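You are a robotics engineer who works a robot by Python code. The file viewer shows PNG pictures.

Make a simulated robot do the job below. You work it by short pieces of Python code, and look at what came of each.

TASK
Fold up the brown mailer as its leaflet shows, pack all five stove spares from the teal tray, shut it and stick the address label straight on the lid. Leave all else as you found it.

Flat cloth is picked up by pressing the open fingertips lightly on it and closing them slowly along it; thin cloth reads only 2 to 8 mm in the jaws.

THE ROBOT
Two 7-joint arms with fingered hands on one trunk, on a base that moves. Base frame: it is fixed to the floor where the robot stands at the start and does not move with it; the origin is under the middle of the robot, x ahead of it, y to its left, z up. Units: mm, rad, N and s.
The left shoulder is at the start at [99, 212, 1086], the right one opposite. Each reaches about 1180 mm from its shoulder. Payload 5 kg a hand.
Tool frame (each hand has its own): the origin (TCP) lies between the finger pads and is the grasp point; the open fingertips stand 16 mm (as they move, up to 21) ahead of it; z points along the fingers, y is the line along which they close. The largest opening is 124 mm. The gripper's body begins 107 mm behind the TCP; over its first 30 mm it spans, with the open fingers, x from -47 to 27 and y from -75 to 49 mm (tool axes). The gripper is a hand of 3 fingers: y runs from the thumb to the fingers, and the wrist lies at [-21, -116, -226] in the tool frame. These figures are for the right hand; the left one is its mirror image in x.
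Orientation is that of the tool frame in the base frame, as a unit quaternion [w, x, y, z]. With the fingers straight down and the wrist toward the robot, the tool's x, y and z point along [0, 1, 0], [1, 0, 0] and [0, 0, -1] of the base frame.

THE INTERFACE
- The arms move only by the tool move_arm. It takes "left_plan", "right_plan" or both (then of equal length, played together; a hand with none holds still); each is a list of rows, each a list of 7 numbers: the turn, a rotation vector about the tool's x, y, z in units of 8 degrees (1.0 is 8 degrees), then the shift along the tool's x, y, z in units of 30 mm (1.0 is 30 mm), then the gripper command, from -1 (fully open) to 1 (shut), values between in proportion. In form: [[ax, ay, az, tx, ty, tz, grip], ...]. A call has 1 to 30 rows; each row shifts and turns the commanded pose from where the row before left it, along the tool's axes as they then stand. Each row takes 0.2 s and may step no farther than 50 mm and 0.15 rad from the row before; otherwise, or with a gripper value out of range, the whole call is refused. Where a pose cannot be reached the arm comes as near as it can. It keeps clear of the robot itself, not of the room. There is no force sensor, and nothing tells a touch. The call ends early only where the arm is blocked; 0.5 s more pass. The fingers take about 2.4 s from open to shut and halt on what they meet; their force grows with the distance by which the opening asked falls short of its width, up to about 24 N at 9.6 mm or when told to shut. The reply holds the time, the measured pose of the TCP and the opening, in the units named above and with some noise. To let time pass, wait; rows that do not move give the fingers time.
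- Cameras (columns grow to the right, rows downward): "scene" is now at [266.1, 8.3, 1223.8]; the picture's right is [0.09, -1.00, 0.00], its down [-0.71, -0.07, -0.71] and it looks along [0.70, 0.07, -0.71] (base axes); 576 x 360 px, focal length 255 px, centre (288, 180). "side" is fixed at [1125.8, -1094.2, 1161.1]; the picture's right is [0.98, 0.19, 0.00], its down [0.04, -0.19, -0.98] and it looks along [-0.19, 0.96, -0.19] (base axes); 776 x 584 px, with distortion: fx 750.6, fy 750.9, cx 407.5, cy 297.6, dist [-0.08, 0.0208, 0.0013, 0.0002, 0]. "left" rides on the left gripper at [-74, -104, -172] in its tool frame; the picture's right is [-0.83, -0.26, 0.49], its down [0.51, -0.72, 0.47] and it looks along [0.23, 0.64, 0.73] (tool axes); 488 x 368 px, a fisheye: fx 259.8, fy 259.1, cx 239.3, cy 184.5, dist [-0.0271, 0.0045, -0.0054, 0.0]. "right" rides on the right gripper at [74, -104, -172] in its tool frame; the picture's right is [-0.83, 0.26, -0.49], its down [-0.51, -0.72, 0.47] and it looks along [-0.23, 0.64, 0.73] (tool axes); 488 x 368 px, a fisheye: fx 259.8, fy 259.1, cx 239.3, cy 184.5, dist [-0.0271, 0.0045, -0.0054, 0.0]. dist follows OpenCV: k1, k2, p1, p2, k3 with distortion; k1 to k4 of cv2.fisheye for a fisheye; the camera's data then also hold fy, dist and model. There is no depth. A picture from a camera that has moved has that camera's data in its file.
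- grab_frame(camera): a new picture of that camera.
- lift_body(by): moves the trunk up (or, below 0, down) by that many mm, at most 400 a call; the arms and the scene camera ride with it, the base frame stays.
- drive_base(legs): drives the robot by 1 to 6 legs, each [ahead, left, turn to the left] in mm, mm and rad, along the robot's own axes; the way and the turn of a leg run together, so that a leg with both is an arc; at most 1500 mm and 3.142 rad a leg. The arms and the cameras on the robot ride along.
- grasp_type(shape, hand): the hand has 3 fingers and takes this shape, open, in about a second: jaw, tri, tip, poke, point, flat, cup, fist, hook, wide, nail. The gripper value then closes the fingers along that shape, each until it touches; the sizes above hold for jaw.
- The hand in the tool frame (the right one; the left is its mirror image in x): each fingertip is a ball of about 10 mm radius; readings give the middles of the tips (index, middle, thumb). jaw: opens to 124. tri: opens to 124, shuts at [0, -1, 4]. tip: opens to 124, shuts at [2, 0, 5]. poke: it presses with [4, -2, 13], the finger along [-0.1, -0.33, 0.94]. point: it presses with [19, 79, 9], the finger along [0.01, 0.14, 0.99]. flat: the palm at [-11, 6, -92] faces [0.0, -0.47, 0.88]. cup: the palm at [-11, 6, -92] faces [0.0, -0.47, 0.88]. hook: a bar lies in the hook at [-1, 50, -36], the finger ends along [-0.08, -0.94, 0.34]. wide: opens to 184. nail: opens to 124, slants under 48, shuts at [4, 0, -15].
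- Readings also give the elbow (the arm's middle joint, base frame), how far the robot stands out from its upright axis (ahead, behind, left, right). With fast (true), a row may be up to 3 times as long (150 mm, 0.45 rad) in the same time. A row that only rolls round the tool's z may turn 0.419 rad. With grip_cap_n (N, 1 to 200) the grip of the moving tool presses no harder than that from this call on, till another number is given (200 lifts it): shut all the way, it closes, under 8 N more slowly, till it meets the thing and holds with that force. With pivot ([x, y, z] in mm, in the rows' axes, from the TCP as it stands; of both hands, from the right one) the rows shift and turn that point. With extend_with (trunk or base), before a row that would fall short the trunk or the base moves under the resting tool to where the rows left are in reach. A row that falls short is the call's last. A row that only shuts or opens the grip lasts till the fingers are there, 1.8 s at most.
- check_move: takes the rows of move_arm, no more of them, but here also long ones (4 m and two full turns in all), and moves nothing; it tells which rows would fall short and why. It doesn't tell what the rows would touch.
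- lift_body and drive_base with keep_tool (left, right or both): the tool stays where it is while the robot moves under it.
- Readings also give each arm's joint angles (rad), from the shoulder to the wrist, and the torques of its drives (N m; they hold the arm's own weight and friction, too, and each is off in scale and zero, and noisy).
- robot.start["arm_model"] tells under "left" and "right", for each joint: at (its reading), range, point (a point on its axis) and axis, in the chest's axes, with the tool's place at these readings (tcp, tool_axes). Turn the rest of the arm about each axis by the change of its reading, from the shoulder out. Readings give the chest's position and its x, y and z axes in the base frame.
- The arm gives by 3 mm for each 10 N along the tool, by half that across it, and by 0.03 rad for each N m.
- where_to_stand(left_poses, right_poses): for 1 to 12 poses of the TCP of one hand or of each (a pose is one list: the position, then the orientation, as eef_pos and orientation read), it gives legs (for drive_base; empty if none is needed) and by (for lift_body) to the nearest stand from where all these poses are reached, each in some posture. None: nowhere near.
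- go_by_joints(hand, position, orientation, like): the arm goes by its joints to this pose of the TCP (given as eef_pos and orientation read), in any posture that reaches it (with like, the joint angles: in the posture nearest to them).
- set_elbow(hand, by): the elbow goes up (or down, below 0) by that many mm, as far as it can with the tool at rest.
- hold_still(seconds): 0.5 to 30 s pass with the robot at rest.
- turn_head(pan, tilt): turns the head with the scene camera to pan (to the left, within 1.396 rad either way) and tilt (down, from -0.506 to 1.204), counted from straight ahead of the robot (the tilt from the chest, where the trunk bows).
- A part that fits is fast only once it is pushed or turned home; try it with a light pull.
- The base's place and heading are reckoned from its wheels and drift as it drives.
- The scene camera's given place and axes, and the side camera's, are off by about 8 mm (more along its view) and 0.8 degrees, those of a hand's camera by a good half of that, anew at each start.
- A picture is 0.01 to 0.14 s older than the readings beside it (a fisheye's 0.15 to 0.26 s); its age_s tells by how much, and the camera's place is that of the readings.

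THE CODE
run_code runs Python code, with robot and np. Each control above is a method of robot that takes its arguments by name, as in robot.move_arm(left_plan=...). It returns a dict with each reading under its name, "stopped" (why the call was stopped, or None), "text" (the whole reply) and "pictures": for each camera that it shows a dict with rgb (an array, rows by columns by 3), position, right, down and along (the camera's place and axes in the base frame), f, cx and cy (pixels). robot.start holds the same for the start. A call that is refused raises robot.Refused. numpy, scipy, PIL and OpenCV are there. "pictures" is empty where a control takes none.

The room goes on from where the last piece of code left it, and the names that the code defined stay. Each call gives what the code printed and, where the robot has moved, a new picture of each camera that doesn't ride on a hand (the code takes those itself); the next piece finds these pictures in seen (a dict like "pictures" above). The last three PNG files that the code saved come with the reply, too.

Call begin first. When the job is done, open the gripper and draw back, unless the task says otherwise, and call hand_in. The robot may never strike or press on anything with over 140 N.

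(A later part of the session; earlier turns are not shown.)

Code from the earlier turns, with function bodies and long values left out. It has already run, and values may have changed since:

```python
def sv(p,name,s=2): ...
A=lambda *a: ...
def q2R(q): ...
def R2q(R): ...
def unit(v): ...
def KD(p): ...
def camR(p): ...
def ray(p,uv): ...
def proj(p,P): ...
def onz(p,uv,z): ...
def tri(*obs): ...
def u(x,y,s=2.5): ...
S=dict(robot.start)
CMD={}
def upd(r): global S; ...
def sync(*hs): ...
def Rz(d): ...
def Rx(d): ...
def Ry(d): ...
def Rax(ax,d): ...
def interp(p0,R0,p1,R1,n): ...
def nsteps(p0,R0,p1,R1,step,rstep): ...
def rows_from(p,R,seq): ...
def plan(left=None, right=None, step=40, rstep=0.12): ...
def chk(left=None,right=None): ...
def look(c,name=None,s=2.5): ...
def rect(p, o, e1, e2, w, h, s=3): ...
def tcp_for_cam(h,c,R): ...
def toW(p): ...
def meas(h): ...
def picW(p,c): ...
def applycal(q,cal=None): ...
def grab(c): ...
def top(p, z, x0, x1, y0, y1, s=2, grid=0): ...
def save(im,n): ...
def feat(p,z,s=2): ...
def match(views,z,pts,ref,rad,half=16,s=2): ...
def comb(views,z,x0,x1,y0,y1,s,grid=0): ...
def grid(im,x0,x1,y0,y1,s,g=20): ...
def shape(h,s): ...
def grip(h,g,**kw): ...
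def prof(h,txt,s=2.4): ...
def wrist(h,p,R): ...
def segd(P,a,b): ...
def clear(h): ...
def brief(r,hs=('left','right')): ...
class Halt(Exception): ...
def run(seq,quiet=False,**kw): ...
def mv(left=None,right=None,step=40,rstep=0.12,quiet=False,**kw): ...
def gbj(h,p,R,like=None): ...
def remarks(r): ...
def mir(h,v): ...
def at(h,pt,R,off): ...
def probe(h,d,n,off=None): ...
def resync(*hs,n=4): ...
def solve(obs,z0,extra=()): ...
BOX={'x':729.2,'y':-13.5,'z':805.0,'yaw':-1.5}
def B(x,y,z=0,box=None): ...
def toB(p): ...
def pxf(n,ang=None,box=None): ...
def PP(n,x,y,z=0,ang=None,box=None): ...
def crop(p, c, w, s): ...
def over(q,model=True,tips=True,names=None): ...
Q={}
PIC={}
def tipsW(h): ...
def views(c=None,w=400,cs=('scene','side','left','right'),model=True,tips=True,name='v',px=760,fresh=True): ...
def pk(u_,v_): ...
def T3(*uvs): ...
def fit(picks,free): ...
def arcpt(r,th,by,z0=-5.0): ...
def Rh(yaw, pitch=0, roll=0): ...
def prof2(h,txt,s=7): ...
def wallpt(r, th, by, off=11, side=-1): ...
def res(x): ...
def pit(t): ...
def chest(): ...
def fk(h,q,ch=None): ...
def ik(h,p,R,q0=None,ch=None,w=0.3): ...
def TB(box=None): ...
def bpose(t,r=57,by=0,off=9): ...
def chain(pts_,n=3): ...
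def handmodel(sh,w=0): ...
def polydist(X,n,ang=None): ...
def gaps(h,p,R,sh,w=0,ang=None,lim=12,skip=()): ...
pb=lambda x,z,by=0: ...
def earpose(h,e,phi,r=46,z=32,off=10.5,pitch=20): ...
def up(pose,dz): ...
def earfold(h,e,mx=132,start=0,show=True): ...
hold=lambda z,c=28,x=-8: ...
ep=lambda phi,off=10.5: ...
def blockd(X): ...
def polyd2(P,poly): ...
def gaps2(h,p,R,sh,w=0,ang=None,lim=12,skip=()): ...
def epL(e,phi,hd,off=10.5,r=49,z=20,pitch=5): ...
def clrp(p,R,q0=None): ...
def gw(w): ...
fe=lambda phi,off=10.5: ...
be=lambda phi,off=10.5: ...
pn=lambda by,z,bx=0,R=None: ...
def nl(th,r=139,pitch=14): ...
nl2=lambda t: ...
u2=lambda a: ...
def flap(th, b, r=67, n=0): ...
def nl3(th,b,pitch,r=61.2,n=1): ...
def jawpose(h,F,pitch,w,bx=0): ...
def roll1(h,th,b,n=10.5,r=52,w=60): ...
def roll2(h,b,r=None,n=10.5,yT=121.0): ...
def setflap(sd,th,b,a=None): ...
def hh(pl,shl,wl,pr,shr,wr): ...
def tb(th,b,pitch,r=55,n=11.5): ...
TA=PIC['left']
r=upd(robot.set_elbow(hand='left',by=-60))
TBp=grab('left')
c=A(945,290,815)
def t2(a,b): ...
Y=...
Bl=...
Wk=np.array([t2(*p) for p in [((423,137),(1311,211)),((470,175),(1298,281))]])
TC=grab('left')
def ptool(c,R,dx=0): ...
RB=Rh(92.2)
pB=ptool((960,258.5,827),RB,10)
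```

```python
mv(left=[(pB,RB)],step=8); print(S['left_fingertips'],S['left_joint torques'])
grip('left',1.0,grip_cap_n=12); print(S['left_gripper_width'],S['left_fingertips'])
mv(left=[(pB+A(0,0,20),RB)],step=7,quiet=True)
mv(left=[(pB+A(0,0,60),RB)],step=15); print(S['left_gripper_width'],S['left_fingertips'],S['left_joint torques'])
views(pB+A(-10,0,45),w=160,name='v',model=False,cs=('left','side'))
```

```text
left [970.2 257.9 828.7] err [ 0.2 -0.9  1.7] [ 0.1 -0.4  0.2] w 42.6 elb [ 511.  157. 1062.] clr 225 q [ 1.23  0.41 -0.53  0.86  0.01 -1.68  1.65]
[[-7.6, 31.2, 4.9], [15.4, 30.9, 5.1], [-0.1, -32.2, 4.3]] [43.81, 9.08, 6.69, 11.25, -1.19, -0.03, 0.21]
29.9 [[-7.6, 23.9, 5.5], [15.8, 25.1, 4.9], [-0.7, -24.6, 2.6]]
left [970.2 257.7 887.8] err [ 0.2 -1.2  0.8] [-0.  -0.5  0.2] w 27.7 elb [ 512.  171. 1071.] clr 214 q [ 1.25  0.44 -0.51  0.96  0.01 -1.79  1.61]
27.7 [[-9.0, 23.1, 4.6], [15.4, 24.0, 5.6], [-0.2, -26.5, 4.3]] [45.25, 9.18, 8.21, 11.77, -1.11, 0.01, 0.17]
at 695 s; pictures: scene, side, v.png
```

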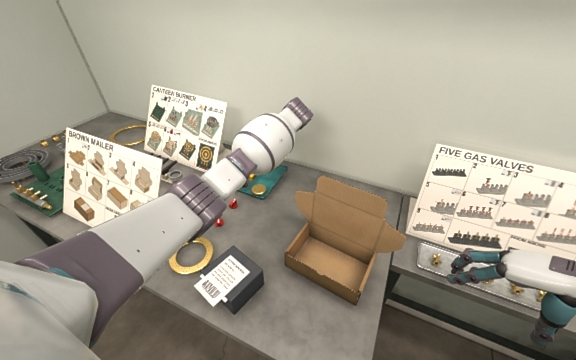

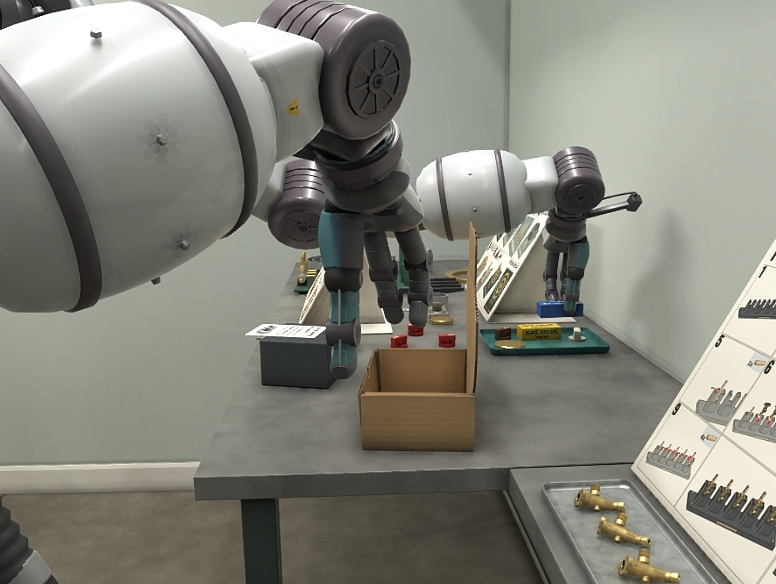

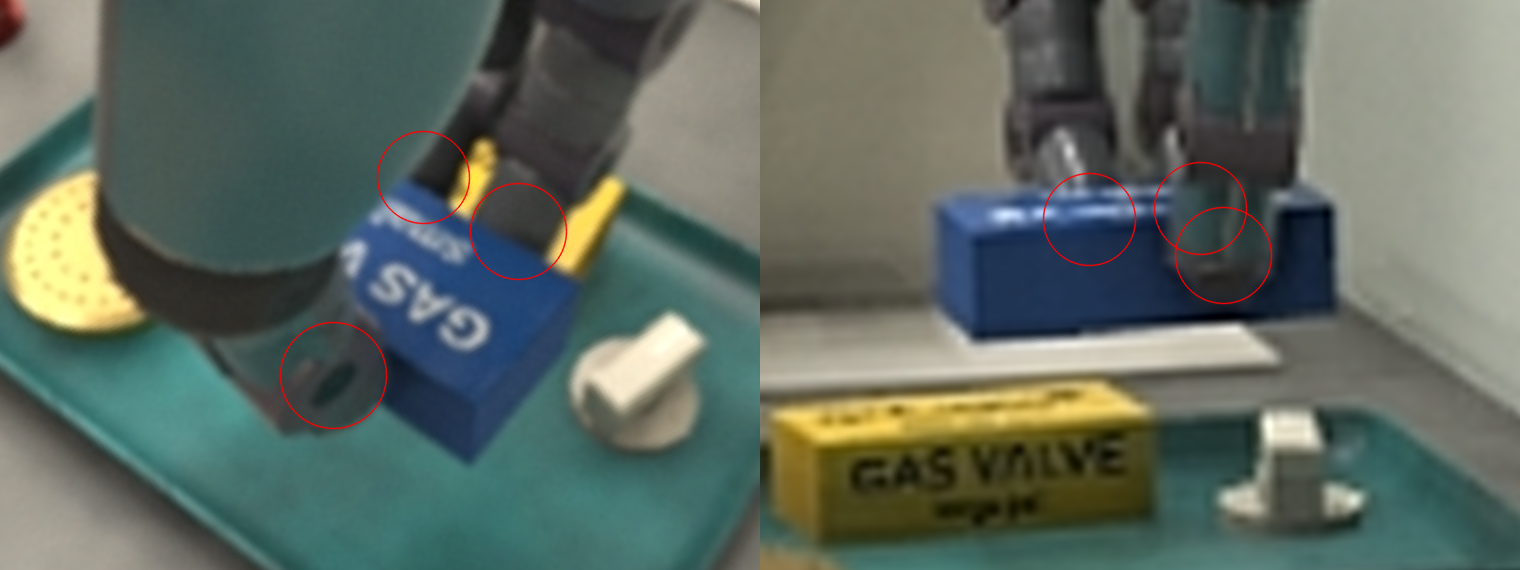

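```python
def carry_to(last):
    return [(A(880,240,935),Rh(65)),(A(790,190,940),Rh(15)),(A(710,110,940),Rh(-40)),(A(680,20,935),Rh(-85))]+[last]
RL=Rh(BOX['yaw']-90)
W_=carry_to((B(-8,-15,125),RL))
for v in W_: print(gaps2('left',*v,'jaw',32,lim=25),clrp(*v)[0])
mv(left=W_,step=35)
upd(robot.turn_head(pan=0.25,tilt=0.85))
views(B(0,0,35),w=320,name='v')
```

```text
{} 146
{} 165
{'index/wingL': 22} 174
{} 200
{} 332
left [ 685.4 -124.9  929.1] err [ 1.9 -3.9 -0.9] [ 0.2 -0.   0.1] w 27.9 elb [ 400.  281. 1045.] clr 198 q [ 1.01  0.72 -0.74  1.9   1.47 -1.43 -0.8 ]
at 703 s; pictures: scene, side, v.png
```

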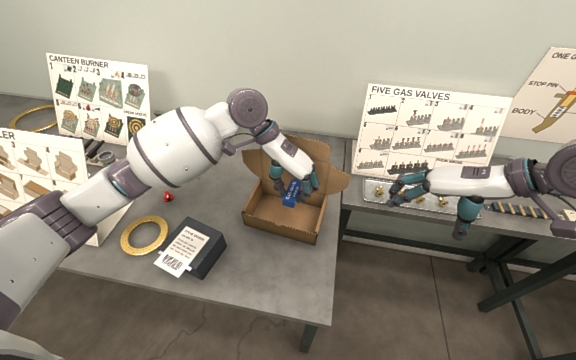

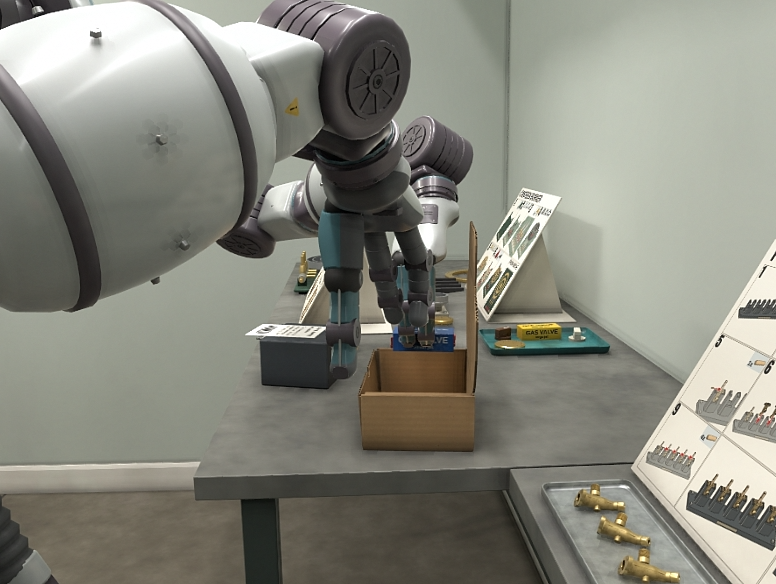

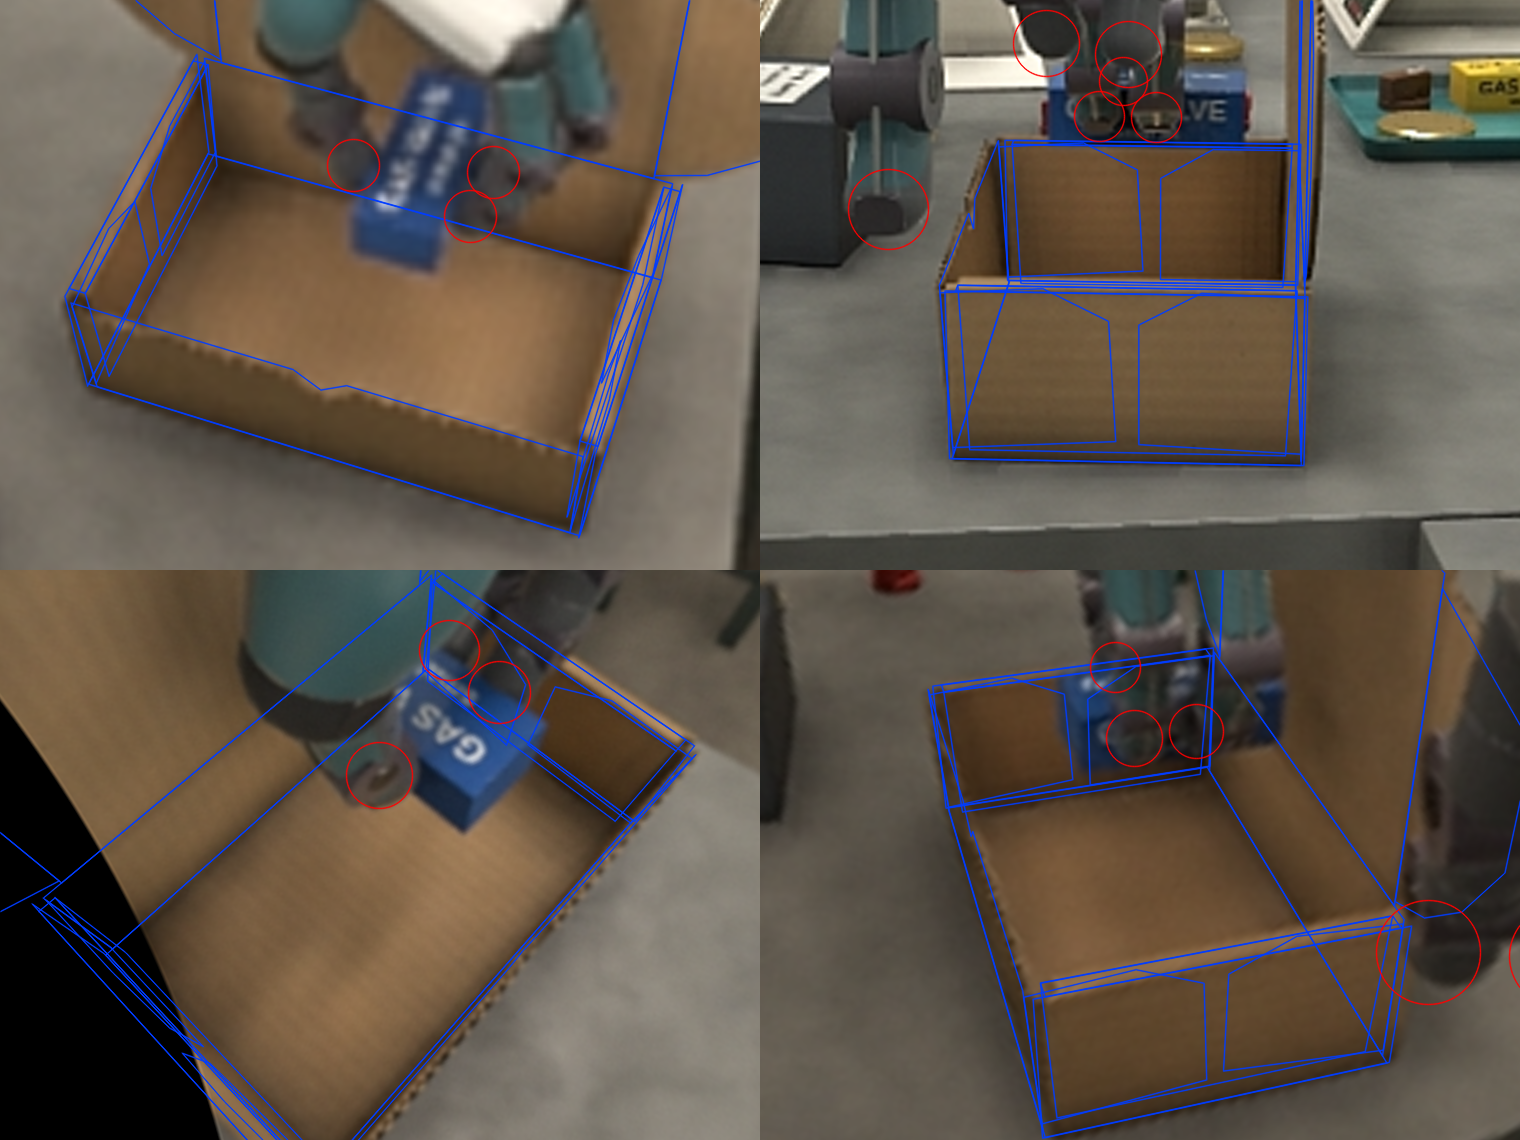

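```python
resync('left',n=2)
print(gaps2('left',B(-6,-24,22),RL,'jaw',42,lim=15,skip=('base',)))
mv(left=[(B(-6,-23,100),RL),(B(-6,-23,30),RL)],step=20,quiet=True)
probe('left',(0,0,-2),5)
```

```text
resync left [ 1.5 -3.4 -0.7]
{'wrist/tuck': 0, 'index/feR': 10, 'index/outR': 14, 'index/ridR': 8, 'index/inR': 7, 'index/table': 12, 'middle/beR': 6, 'middle/outR': 14, 'middle/ridR': 8, 'middle/inR': 7, 'middle/table': 12, 'thumb/table': 12}
[ 684.8 -129.2  833. ] err [1.  1.9 1.1] tips [-7.7, 22.7, 5.7] [0.2, -25.9, 3.0] tq [29.51, 10.06, 14.32, 9.67, 1.15, 0.69, 0.23]
[ 684.8 -129.2  831. ] err [-0.1  0.8  1.8] tips [-7.7, 22.7, 5.7] [0.2, -25.9, 3.0] tq [29.82, 9.36, 14.74, 9.95, 1.17, 0.58, 0.23]
[ 684.8 -129.2  829. ] err [-1.2  1.1  1.2] tips [-7.7, 22.7, 5.7] [-0.7, -26.3, 2.2] tq [29.21, 9.35, 14.33, 9.35, 1.16, 0.63, 0.18]
[ 684.8 -129.2  827. ] err [-0.   2.4 -0.4] tips [-7.7, 22.7, 5.7] [-0.7, -26.3, 2.2] tq [29.85, 9.37, 14.21, 9.85, 1.17, 0.7, 0.18]
[ 684.8 -129.2  825. ] err [-0.1  0.5  1.1] tips [-7.7, 22.7, 5.7] [-0.7, -26.3, 2.2] tq [27.76, 9.34, 13.72, 8.88, 0.86, 0.42, 0.14]
at 708 s; pictures: scene, side
```

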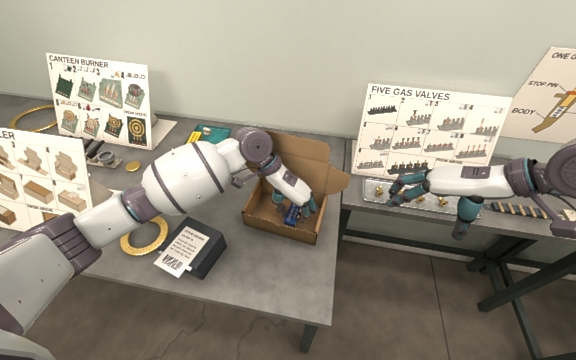

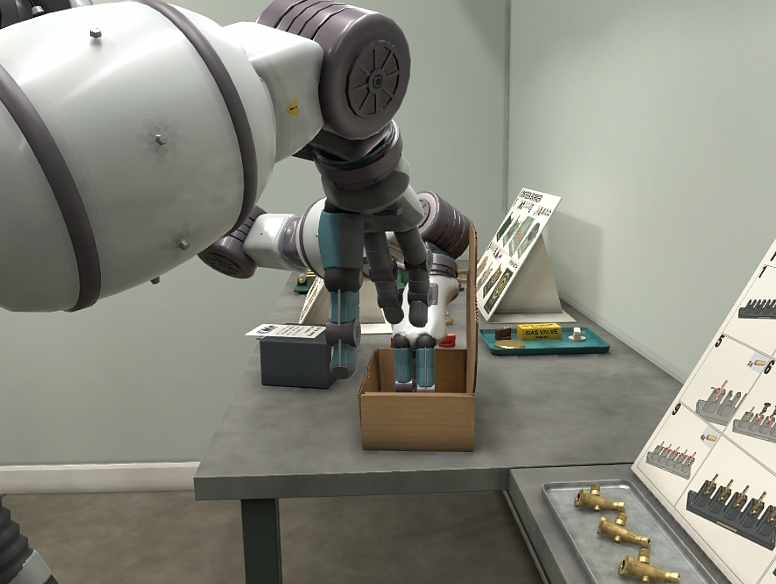

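```python
grip('left',gw(41))
mv(left=[(B(-7,-22,60),RL),(B(-10,-15,125),RL)],step=25,quiet=True)
views(B(0,0,25),w=280,name='v0',model=False,tips=False,cs=('scene','left'))
def carry_back(last):
    return [(A(680,20,935),Rh(-85)),(A(710,110,940),Rh(-40)),(A(790,190,940),Rh(15)),(A(880,240,935),Rh(65))]+[last]
RY=Rh(98.3); pY=ptool((936.5,324.5,828.5),RY,10)
print(pY,clrp(pY,RY))
mv(left=carry_back((pY+A(0,0,55),RY)),step=40)
resync('left',n=2)
mv(left=[(pY+A(0,0,20),RY)],step=15)
views(A(940,325,825),w=160,name='v',model=False,cs=('left','side'))
```

```text
[946.395 325.944 828.5  ] (215, np.float64(138.5), array([ 1.99,  0.68, -2.57,  1.38,  0.88, -1.07, -3.  ]))
left [946.8 326.5 883.3] err [ 0.4  0.6 -0.2] [-0.2  0.4  0.1] w 40.4 elb [ 502.  198. 1080.] clr 179 q [ 1.24  0.5  -0.47  0.92  0.03 -1.78  1.62]
resync left [0.5 0.7 0.2]
left [947.  325.6 849. ] err [ 0.6 -0.4  0.5] [0.  0.1 0. ] w 40.4 elb [ 499.  195. 1074.] clr 180 q [ 1.23  0.49 -0.5   0.88  0.04 -1.73  1.66]
at 720 s; pictures: scene, side, v0.png, v.png
```

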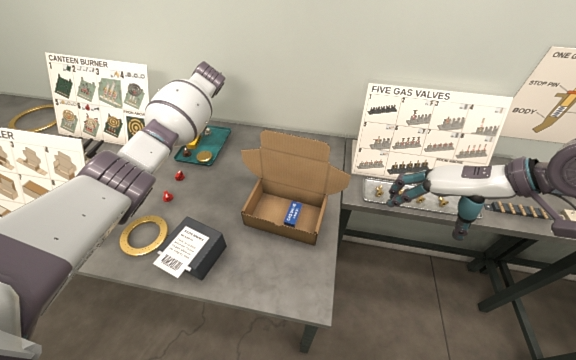

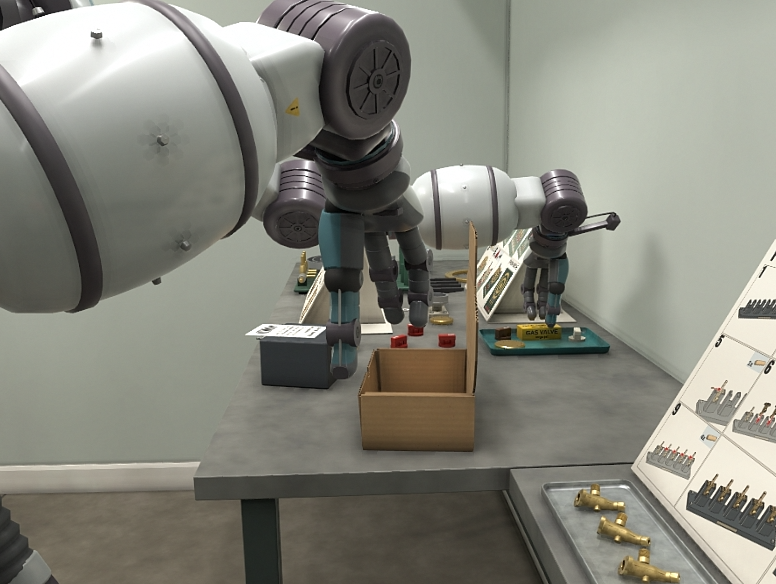

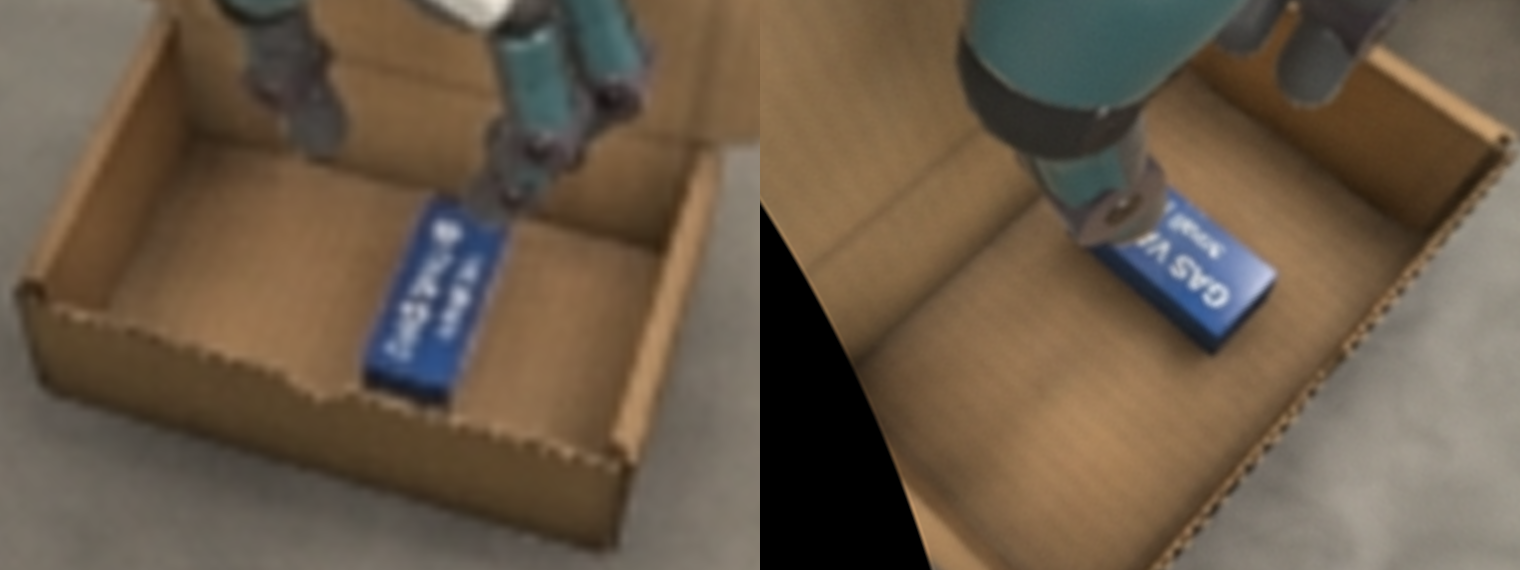

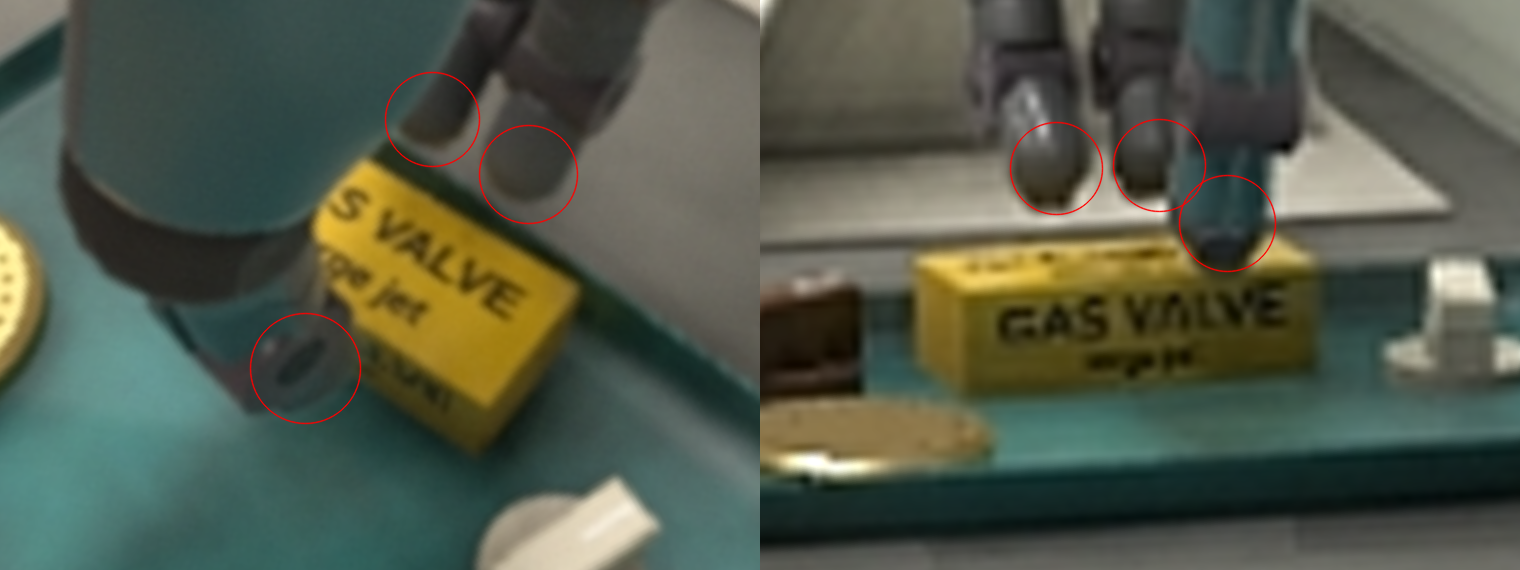

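```python
mv(left=[(pY+A(0,0,6),RY)],step=8,quiet=True)
probe('left',(0,0,-2),3)
grip('left',1.0,grip_cap_n=12); print(S['left_gripper_width'],S['left_fingertips'])
mv(left=[(pY+A(0,0,20),RY)],step=7,quiet=True)
mv(left=[(pY+A(0,0,60),RY)],step=15); print(S['left_gripper_width'],S['left_fingertips'],S['left_joint torques'])
views(pY+A(-10,0,45),w=160,name='v',model=False,cs=('left','side'))
```

```text
[946.4 325.9 832.5] err [0.3 1.6 0. ] tips [-8.2, 30.4, 5.5] [-0.6, -32.0, 4.4] tq [42.21, 10.9, 7.35, 11.13, -1.21, 0.03, 0.3]
[946.4 325.9 830.5] err [0.1 1.5 1.9] tips [-8.2, 30.4, 5.5] [-0.6, -32.0, 4.4] tq [40.28, 10.03, 6.76, 10.16, -0.75, 0.01, 0.13]
[946.4 325.9 828.5] err [-0.6  2.3  3.1] tips [-8.9, 30.2, 3.9] [-0.6, -32.0, 4.4] tq [40.42, 9.31, 7.02, 11.48, -0.52, 0.15, 0.21]
28.1 [[-9.2, 24.1, 4.5], [16.4, 24.8, 4.7], [-0.1, -26.3, 2.8]]
left [944.8 327.7 889.1] err [-1.6  1.7  0.6] [-0.1 -0.2 -0.2] w 26.4 elb [ 498.  203. 1078.] clr 175 q [ 1.24  0.51 -0.47  0.95  0.04 -1.79  1.62]
26.4 [[-9.2, 24.1, 4.5], [16.4, 24.8, 4.7], [0.1, -24.9, 3.6]] [43.89, 10.92, 7.56, 11.42, -1.16, 0.02, 0.14]
at 726 s; pictures: scene, side, v.png
```

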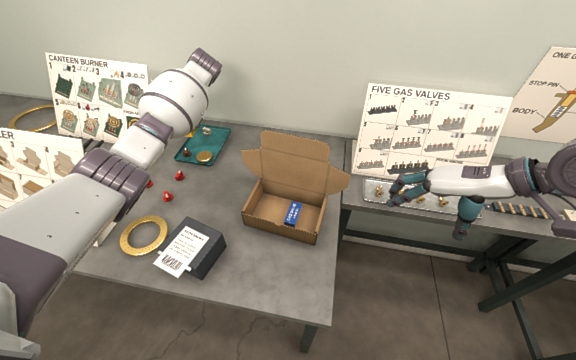

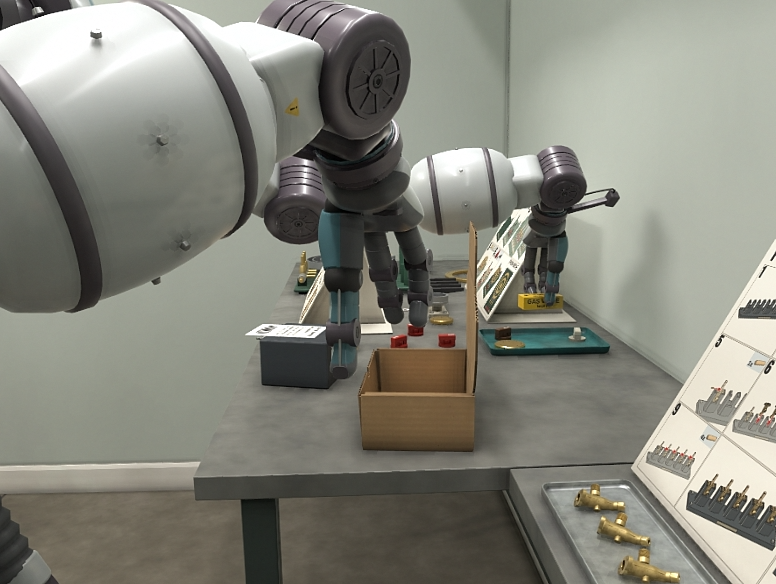

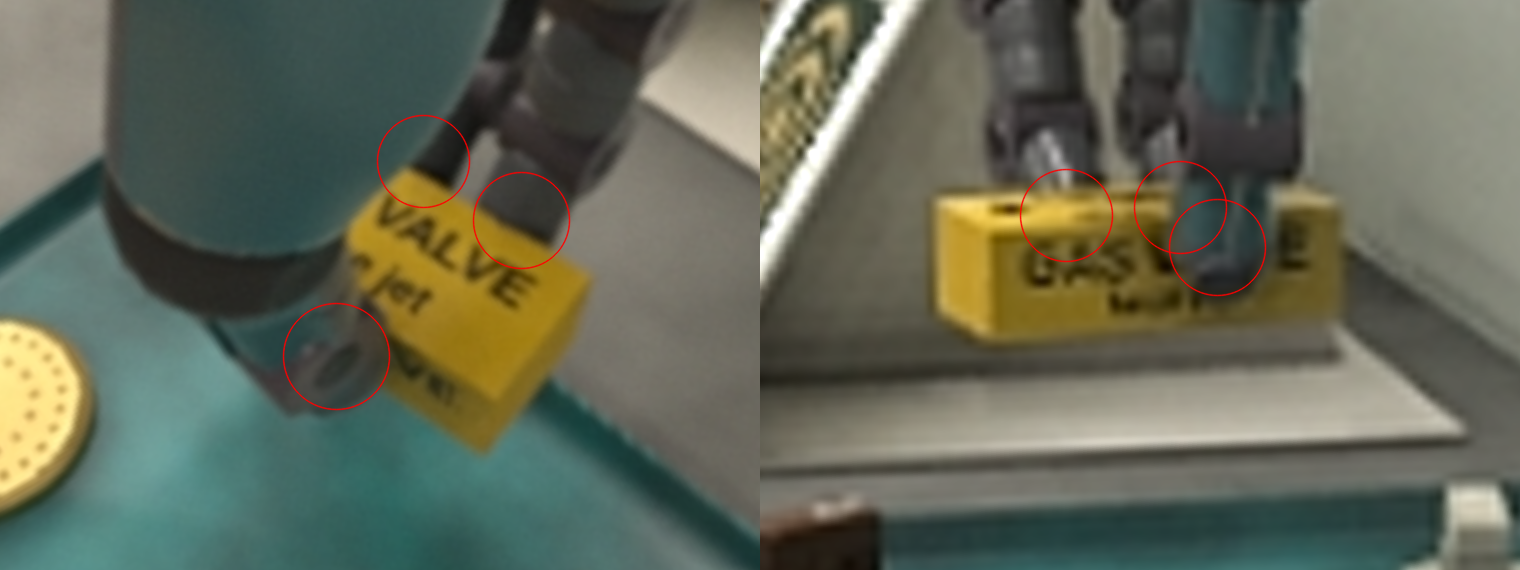

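```python
print(gaps2('left',B(-6,34,23),RL,'jaw',38,lim=15,skip=('base',)))
mv(left=carry_to((B(-8,30,115),RL)),step=35)
resync('left',n=2)
mv(left=[(B(-6,32,90),RL),(B(-6,33,32),RL)],step=20,quiet=True)
probe('left',(0,0,-2),5)
```

```text
{'index/table': 12, 'middle/table': 12, 'thumb/feL': 14, 'thumb/outL': 12, 'thumb/ridL': 5, 'thumb/inL': 5, 'thumb/table': 13}
left [684.2 -74.5 921.2] err [-3.1  1.7  1.2] [-0.  -0.1  0. ] w 26.1 elb [ 376.  309. 1051.] clr 193 q [ 0.97  0.79 -0.7   1.89  1.52 -1.42 -0.89]
resync left [-2.9  1.4  1.1]
[689.6 -73.4 835. ] err [ 0.5  0.5 -0.6] tips [-8.4, 22.8, 5.4] [0.0, -26.4, 4.9] tq [27.93, 11.99, 15.07, 8.72, 1.28, 0.55, 0.2]
[689.6 -73.4 833. ] err [0.2 1.3 1.4] tips [-8.1, 22.9, 5.4] [-1.4, -26.2, 4.0] tq [27.1, 12.08, 13.62, 8.63, 1.21, 0.44, 0.14]
[689.6 -73.4 831. ] err [2.  1.4 1.5] tips [-8.1, 22.9, 5.4] [-1.4, -26.2, 4.0] tq [25.75, 12.39, 12.53, 8.19, 1.03, 0.42, 0.14]
[689.6 -73.4 829. ] err [3.  0.3 2.1] tips [-8.1, 22.9, 5.4] [-1.4, -26.2, 4.0] tq [23.57, 12.15, 10.69, 7.35, 0.75, 0.22, 0.12]
[689.6 -73.4 827. ] err [1.6 1.2 3.2] tips [-8.1, 22.9, 5.4] [-1.4, -26.2, 4.0] tq [22.38, 11.43, 9.68, 6.78, 0.46, 0.14, 0.16]
at 738 s; pictures: scene, side
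```

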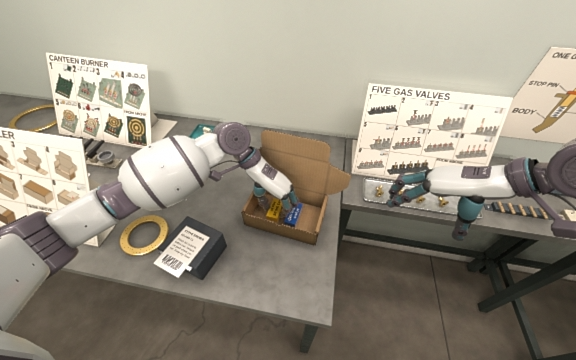

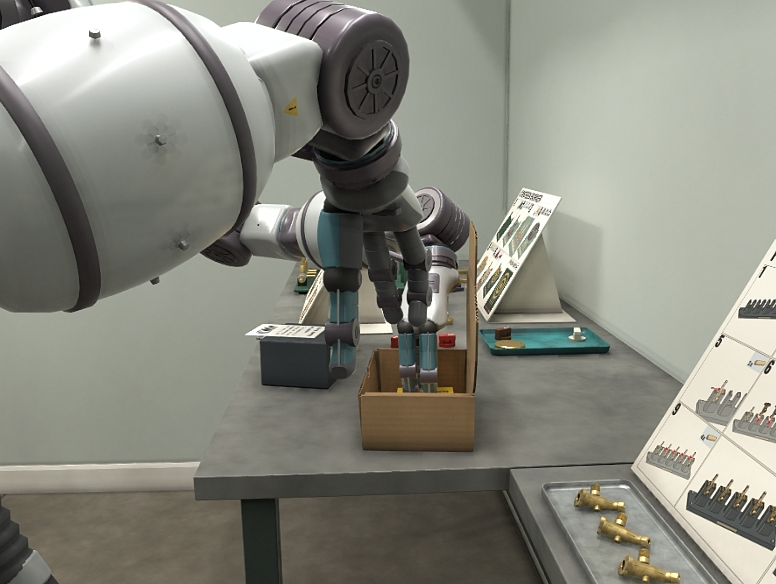

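```python
mv(left=[up(CMD['left'],4)],quiet=True)
views(B(0,10,20),w=200,name='v',model=False,tips=False,cs=('scene','left'))
```

```text
at 739 s; pictures: scene, side, v.png
```

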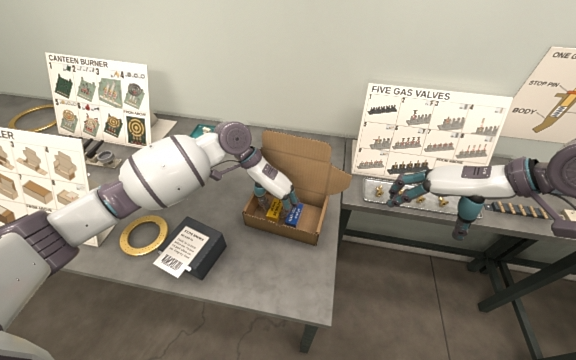

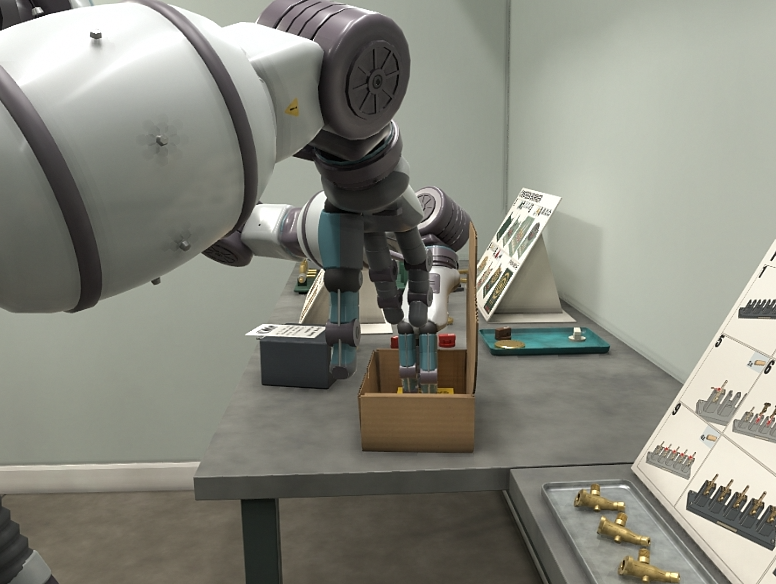

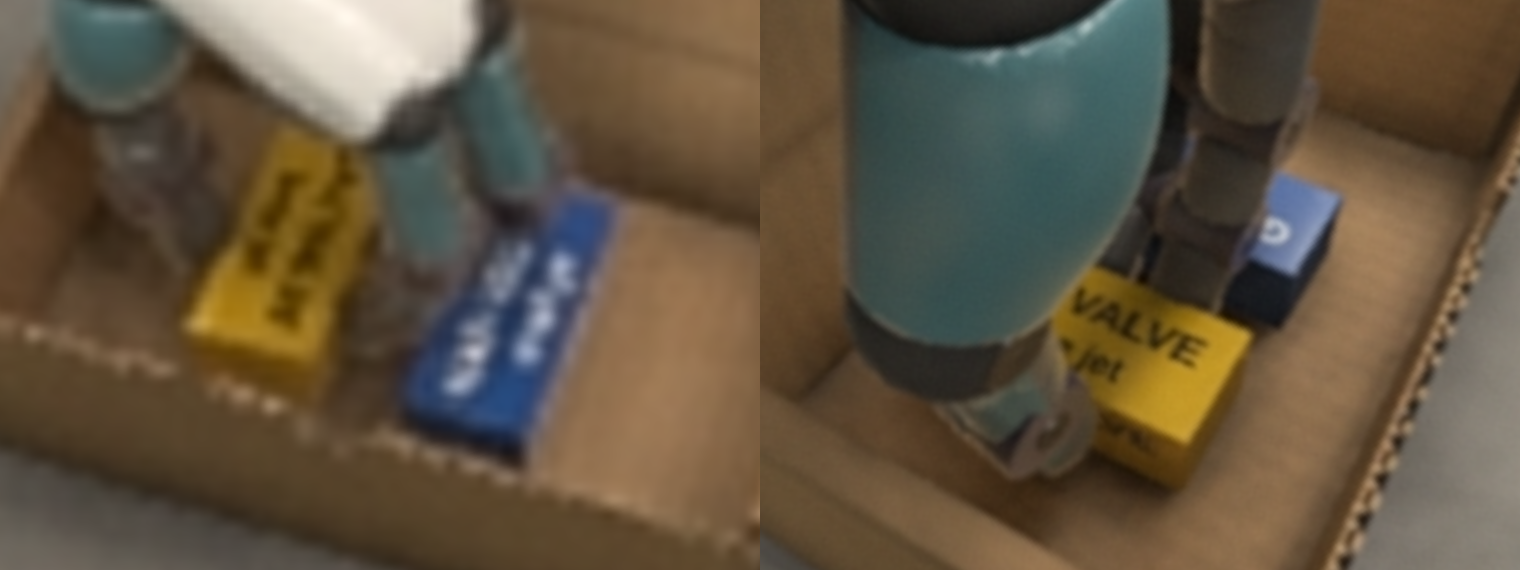

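```python
mv(left=[(B(-6,33,30),RL),(B(-6,22,30),RL),(B(-6,30,30),RL)],step=4,quiet=True)
for i in range(4):
    probe('left',(0,0,-2),1)
grip('left',gw(38))
mv(left=[(B(-7,29,60),RL),(B(-10,25,125),RL)],step=20,quiet=True)
mv(left=[(B(-40,60,135),Rh(-60))],step=30,quiet=True)
views(B(0,0,25),w=300,name='v')
```

```text
[689.3 -76.4 833. ] err [ 1.4  0.4 -1.5] tips [-8.1, 22.9, 5.4] [0.4, -26.0, 4.5] tq [29.64, 12.71, 14.97, 9.18, 1.24, 0.59, 0.22]
[689.3 -76.4 831. ] err [ 1.6 -0.6 -0.6] tips [-8.1, 22.9, 5.4] [0.4, -26.0, 4.5] tq [28.14, 13.28, 14.76, 8.2, 1.19, 0.46, 0.19]
[689.3 -76.4 829. ] err [ 1.7 -0.6  1. ] tips [-8.1, 22.9, 5.4] [0.4, -26.0, 4.5] tq [26.54, 12.86, 13.58, 7.51, 0.71, 0.26, 0.2]
[689.3 -76.4 827. ] err [1.3 0.2 3.6] tips [-8.1, 22.9, 5.4] [0.4, -26.0, 4.5] tq [24.27, 13.38, 11.82, 7.2, 0.39, 0.0, 0.11]
at 747 s; pictures: scene, side, v.png
```

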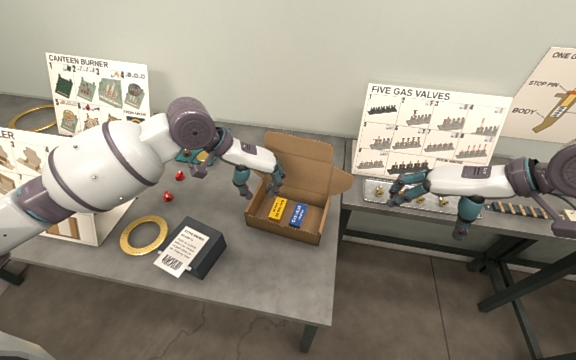

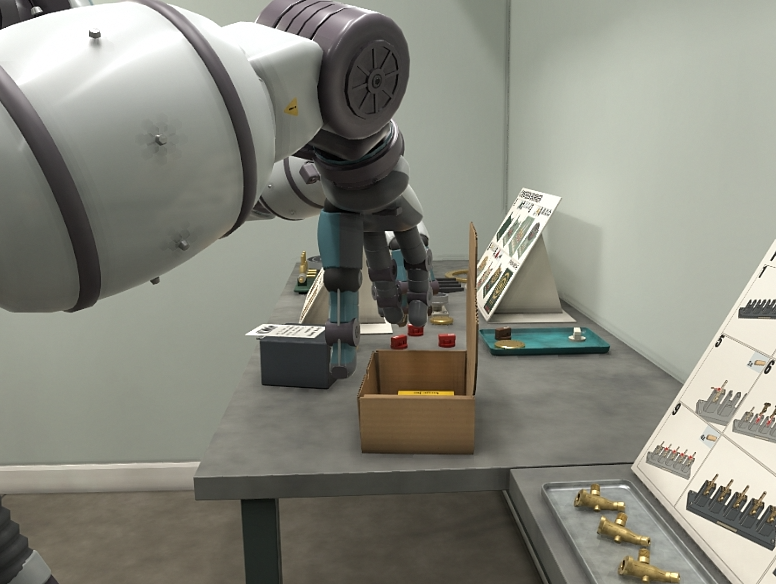

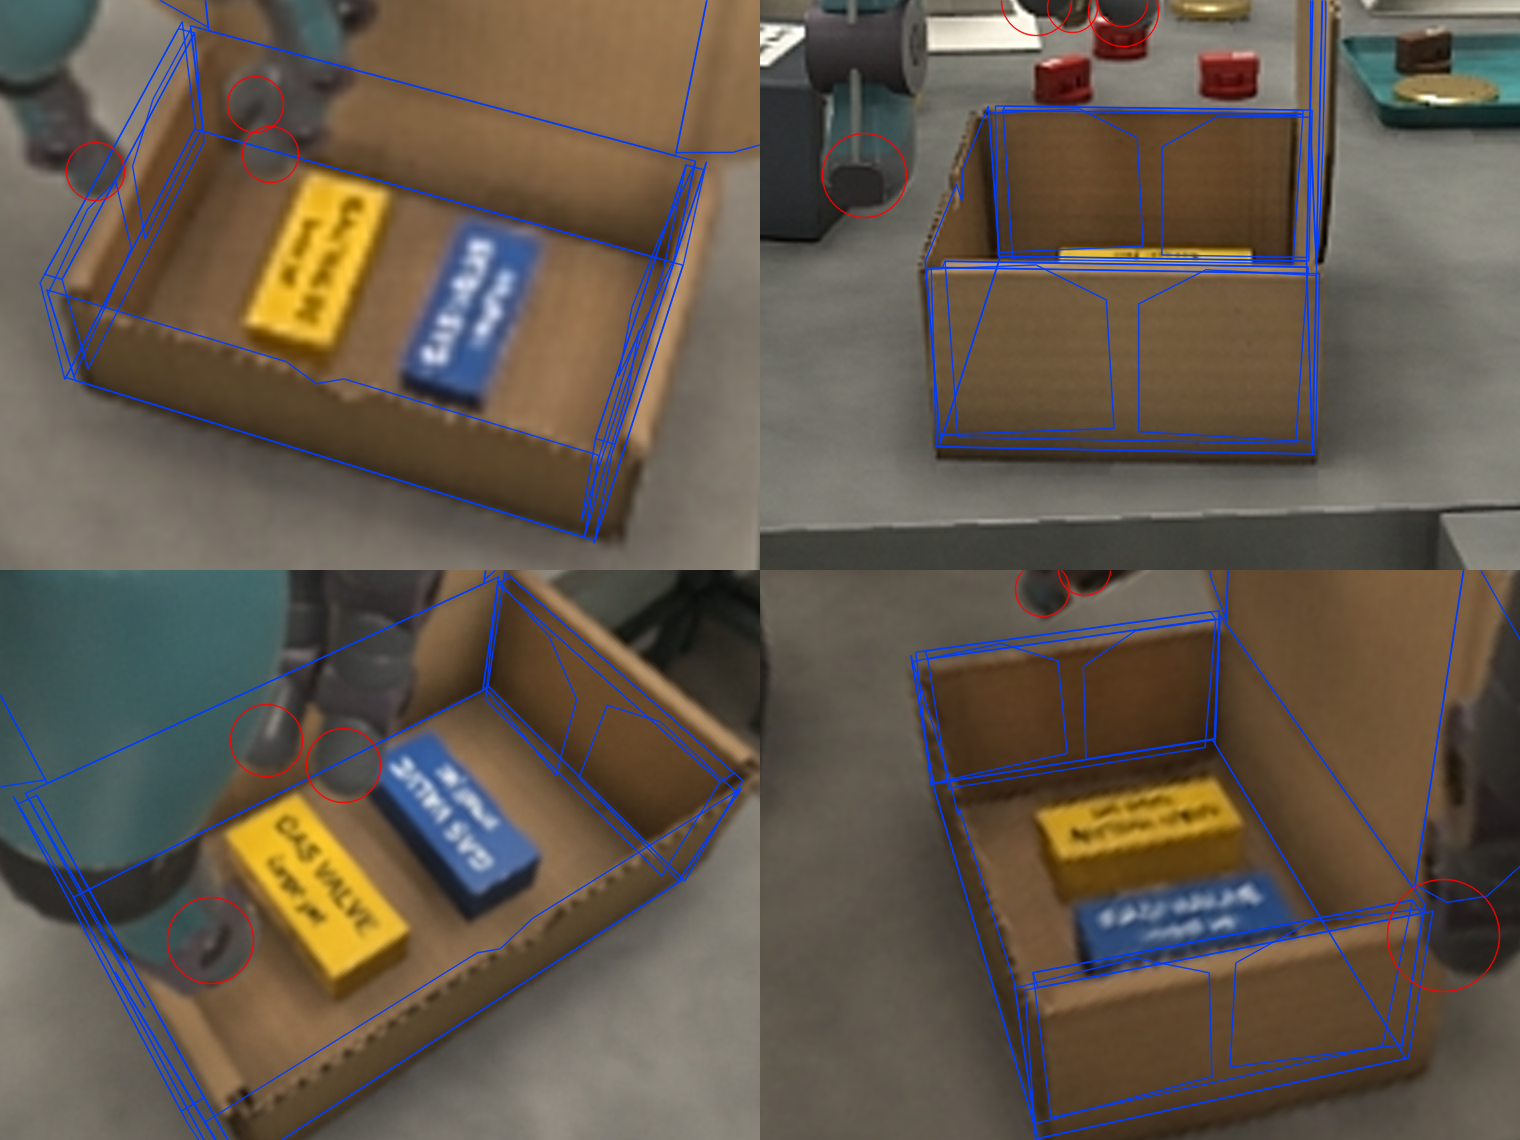

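```python
fit([('front',(-126,0),(348,396)),('base',(-67,-109),(622,541)),('base',(-67,109),(88,386)),('base',(-67,-109),(937,457)),('base',(67,-109),(1314,460)),('outR',(-68,-177),(757,765)),('outR',(-68,-177),(645,452)),('outR',(68,-177),(1432,928))],['x','y','yaw'])
def inB(uv,z): 
    q,w=pk(*uv); return toB(onz(q,w,z)).round(0)
print('yellow',[inB(u,831) for u in [(224,830),(297,793),(409,936),(333,982)]])
print('blue',[inB(u,831) for u in [(378,757),(437,732),(541,860),(474,897)]])
views(B(0,0,25),w=300,name='v',fresh=False)
```

```text
{'x': 691.3, 'y': -115.9, 'yaw': -3.9} res [2.3 1.7 1.5 0.5 1.1 1.  2.7 4.8]
yellow [array([46., 54., 26.]), array([45., 20., 26.]), array([-35.,  21.,  26.]), array([-35.,  54.,  26.])]
blue [array([ 42., -18.,  26.]), array([ 39., -47.,  26.]), array([-37., -41.,  26.]), array([-36.,  -9.,  26.])]
at 747 s; pictures: v.png
```

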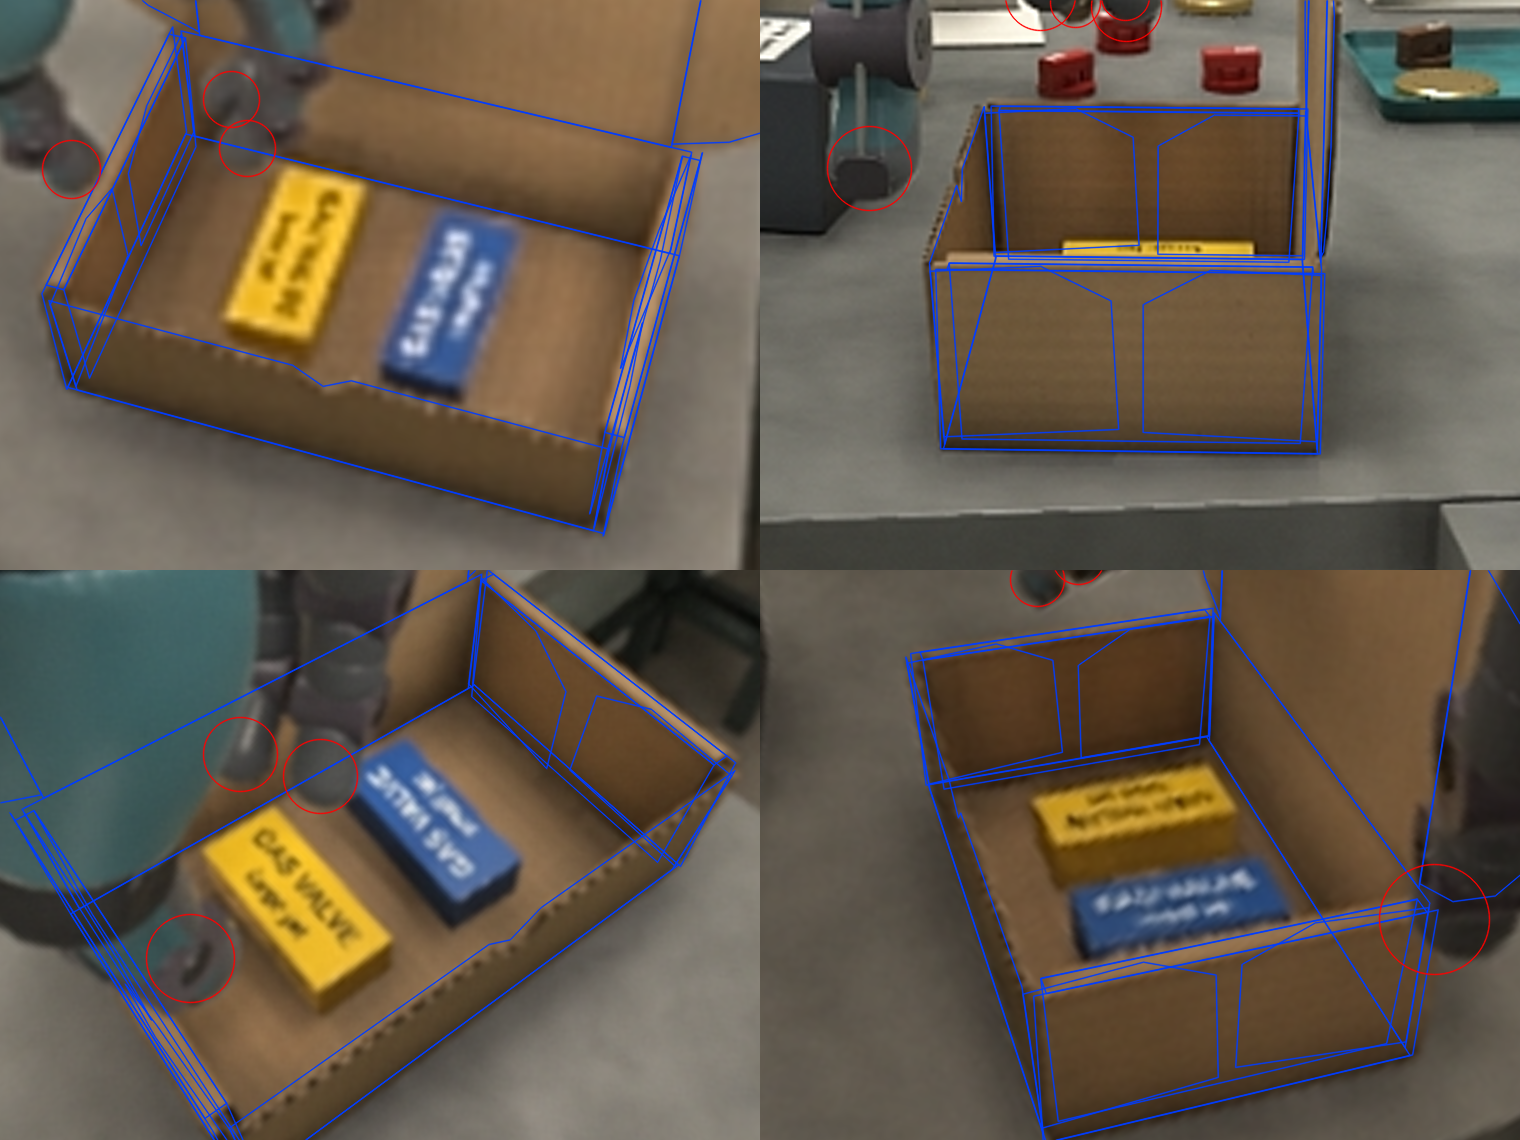

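```python
shape('left','tip'); grip('left',gw(26),grip_cap_n=10); print(S['left_fingertips'],S['left_gripper_width'])
RK=Rh(121,0,8); TP=(2,0,4.5)
pK=at('left',(865.5,321.5,823),RK,TP)
mv(left=[(A(710,110,940),Rh(-40)),(A(790,190,940),Rh(15)),(A(860,250,935),Rh(70)),(pK+A(0,0,70),RK)],step=40)
resync('left',n=2)
mv(left=[(pK+A(0,0,28),RK)],step=15)
upd(robot.hold_still(seconds=0.5))
views(A(868,315,825),w=130,name='v',model=False,cs=('left','side'))
save(np.hstack([top(PIC['left'],828,820,920,270,370,s=6,grid=10),top(PIC['left'],811,820,920,270,370,s=6,grid=10)]),'t')
print(tipsW('left').round(1))
```

```text
[[-2.5, 22.8, 4.3], [13.6, -4.0, -57.0], [-0.1, -24.2, 3.8]] 26.9
left [867.1 320.1 897.2] err [ 2.7 -0.7 -0.5] [-0.  -0.1 -0. ] w 26.5 elb [ 496.  271. 1163.] clr 146 q [ 1.46  0.71 -1.1   0.96  0.77 -2.01  2.16]
resync left [ 2.8 -0.4 -0.2]
left [864.4 320.3 855.7] err [ 0.1 -0.5 -0. ] [ 0.1  0.  -0.3] w 26.5 elb [ 496.  261. 1147.] clr 141 q [ 1.42  0.69 -1.1   0.91  0.75 -1.96  2.15]
[[853.3 340.6 850.5]
 [861.3 313.9 913.9]
 [876.8 299.4 851.5]]
at 759 s; pictures: scene, side, v.png, t.png
```

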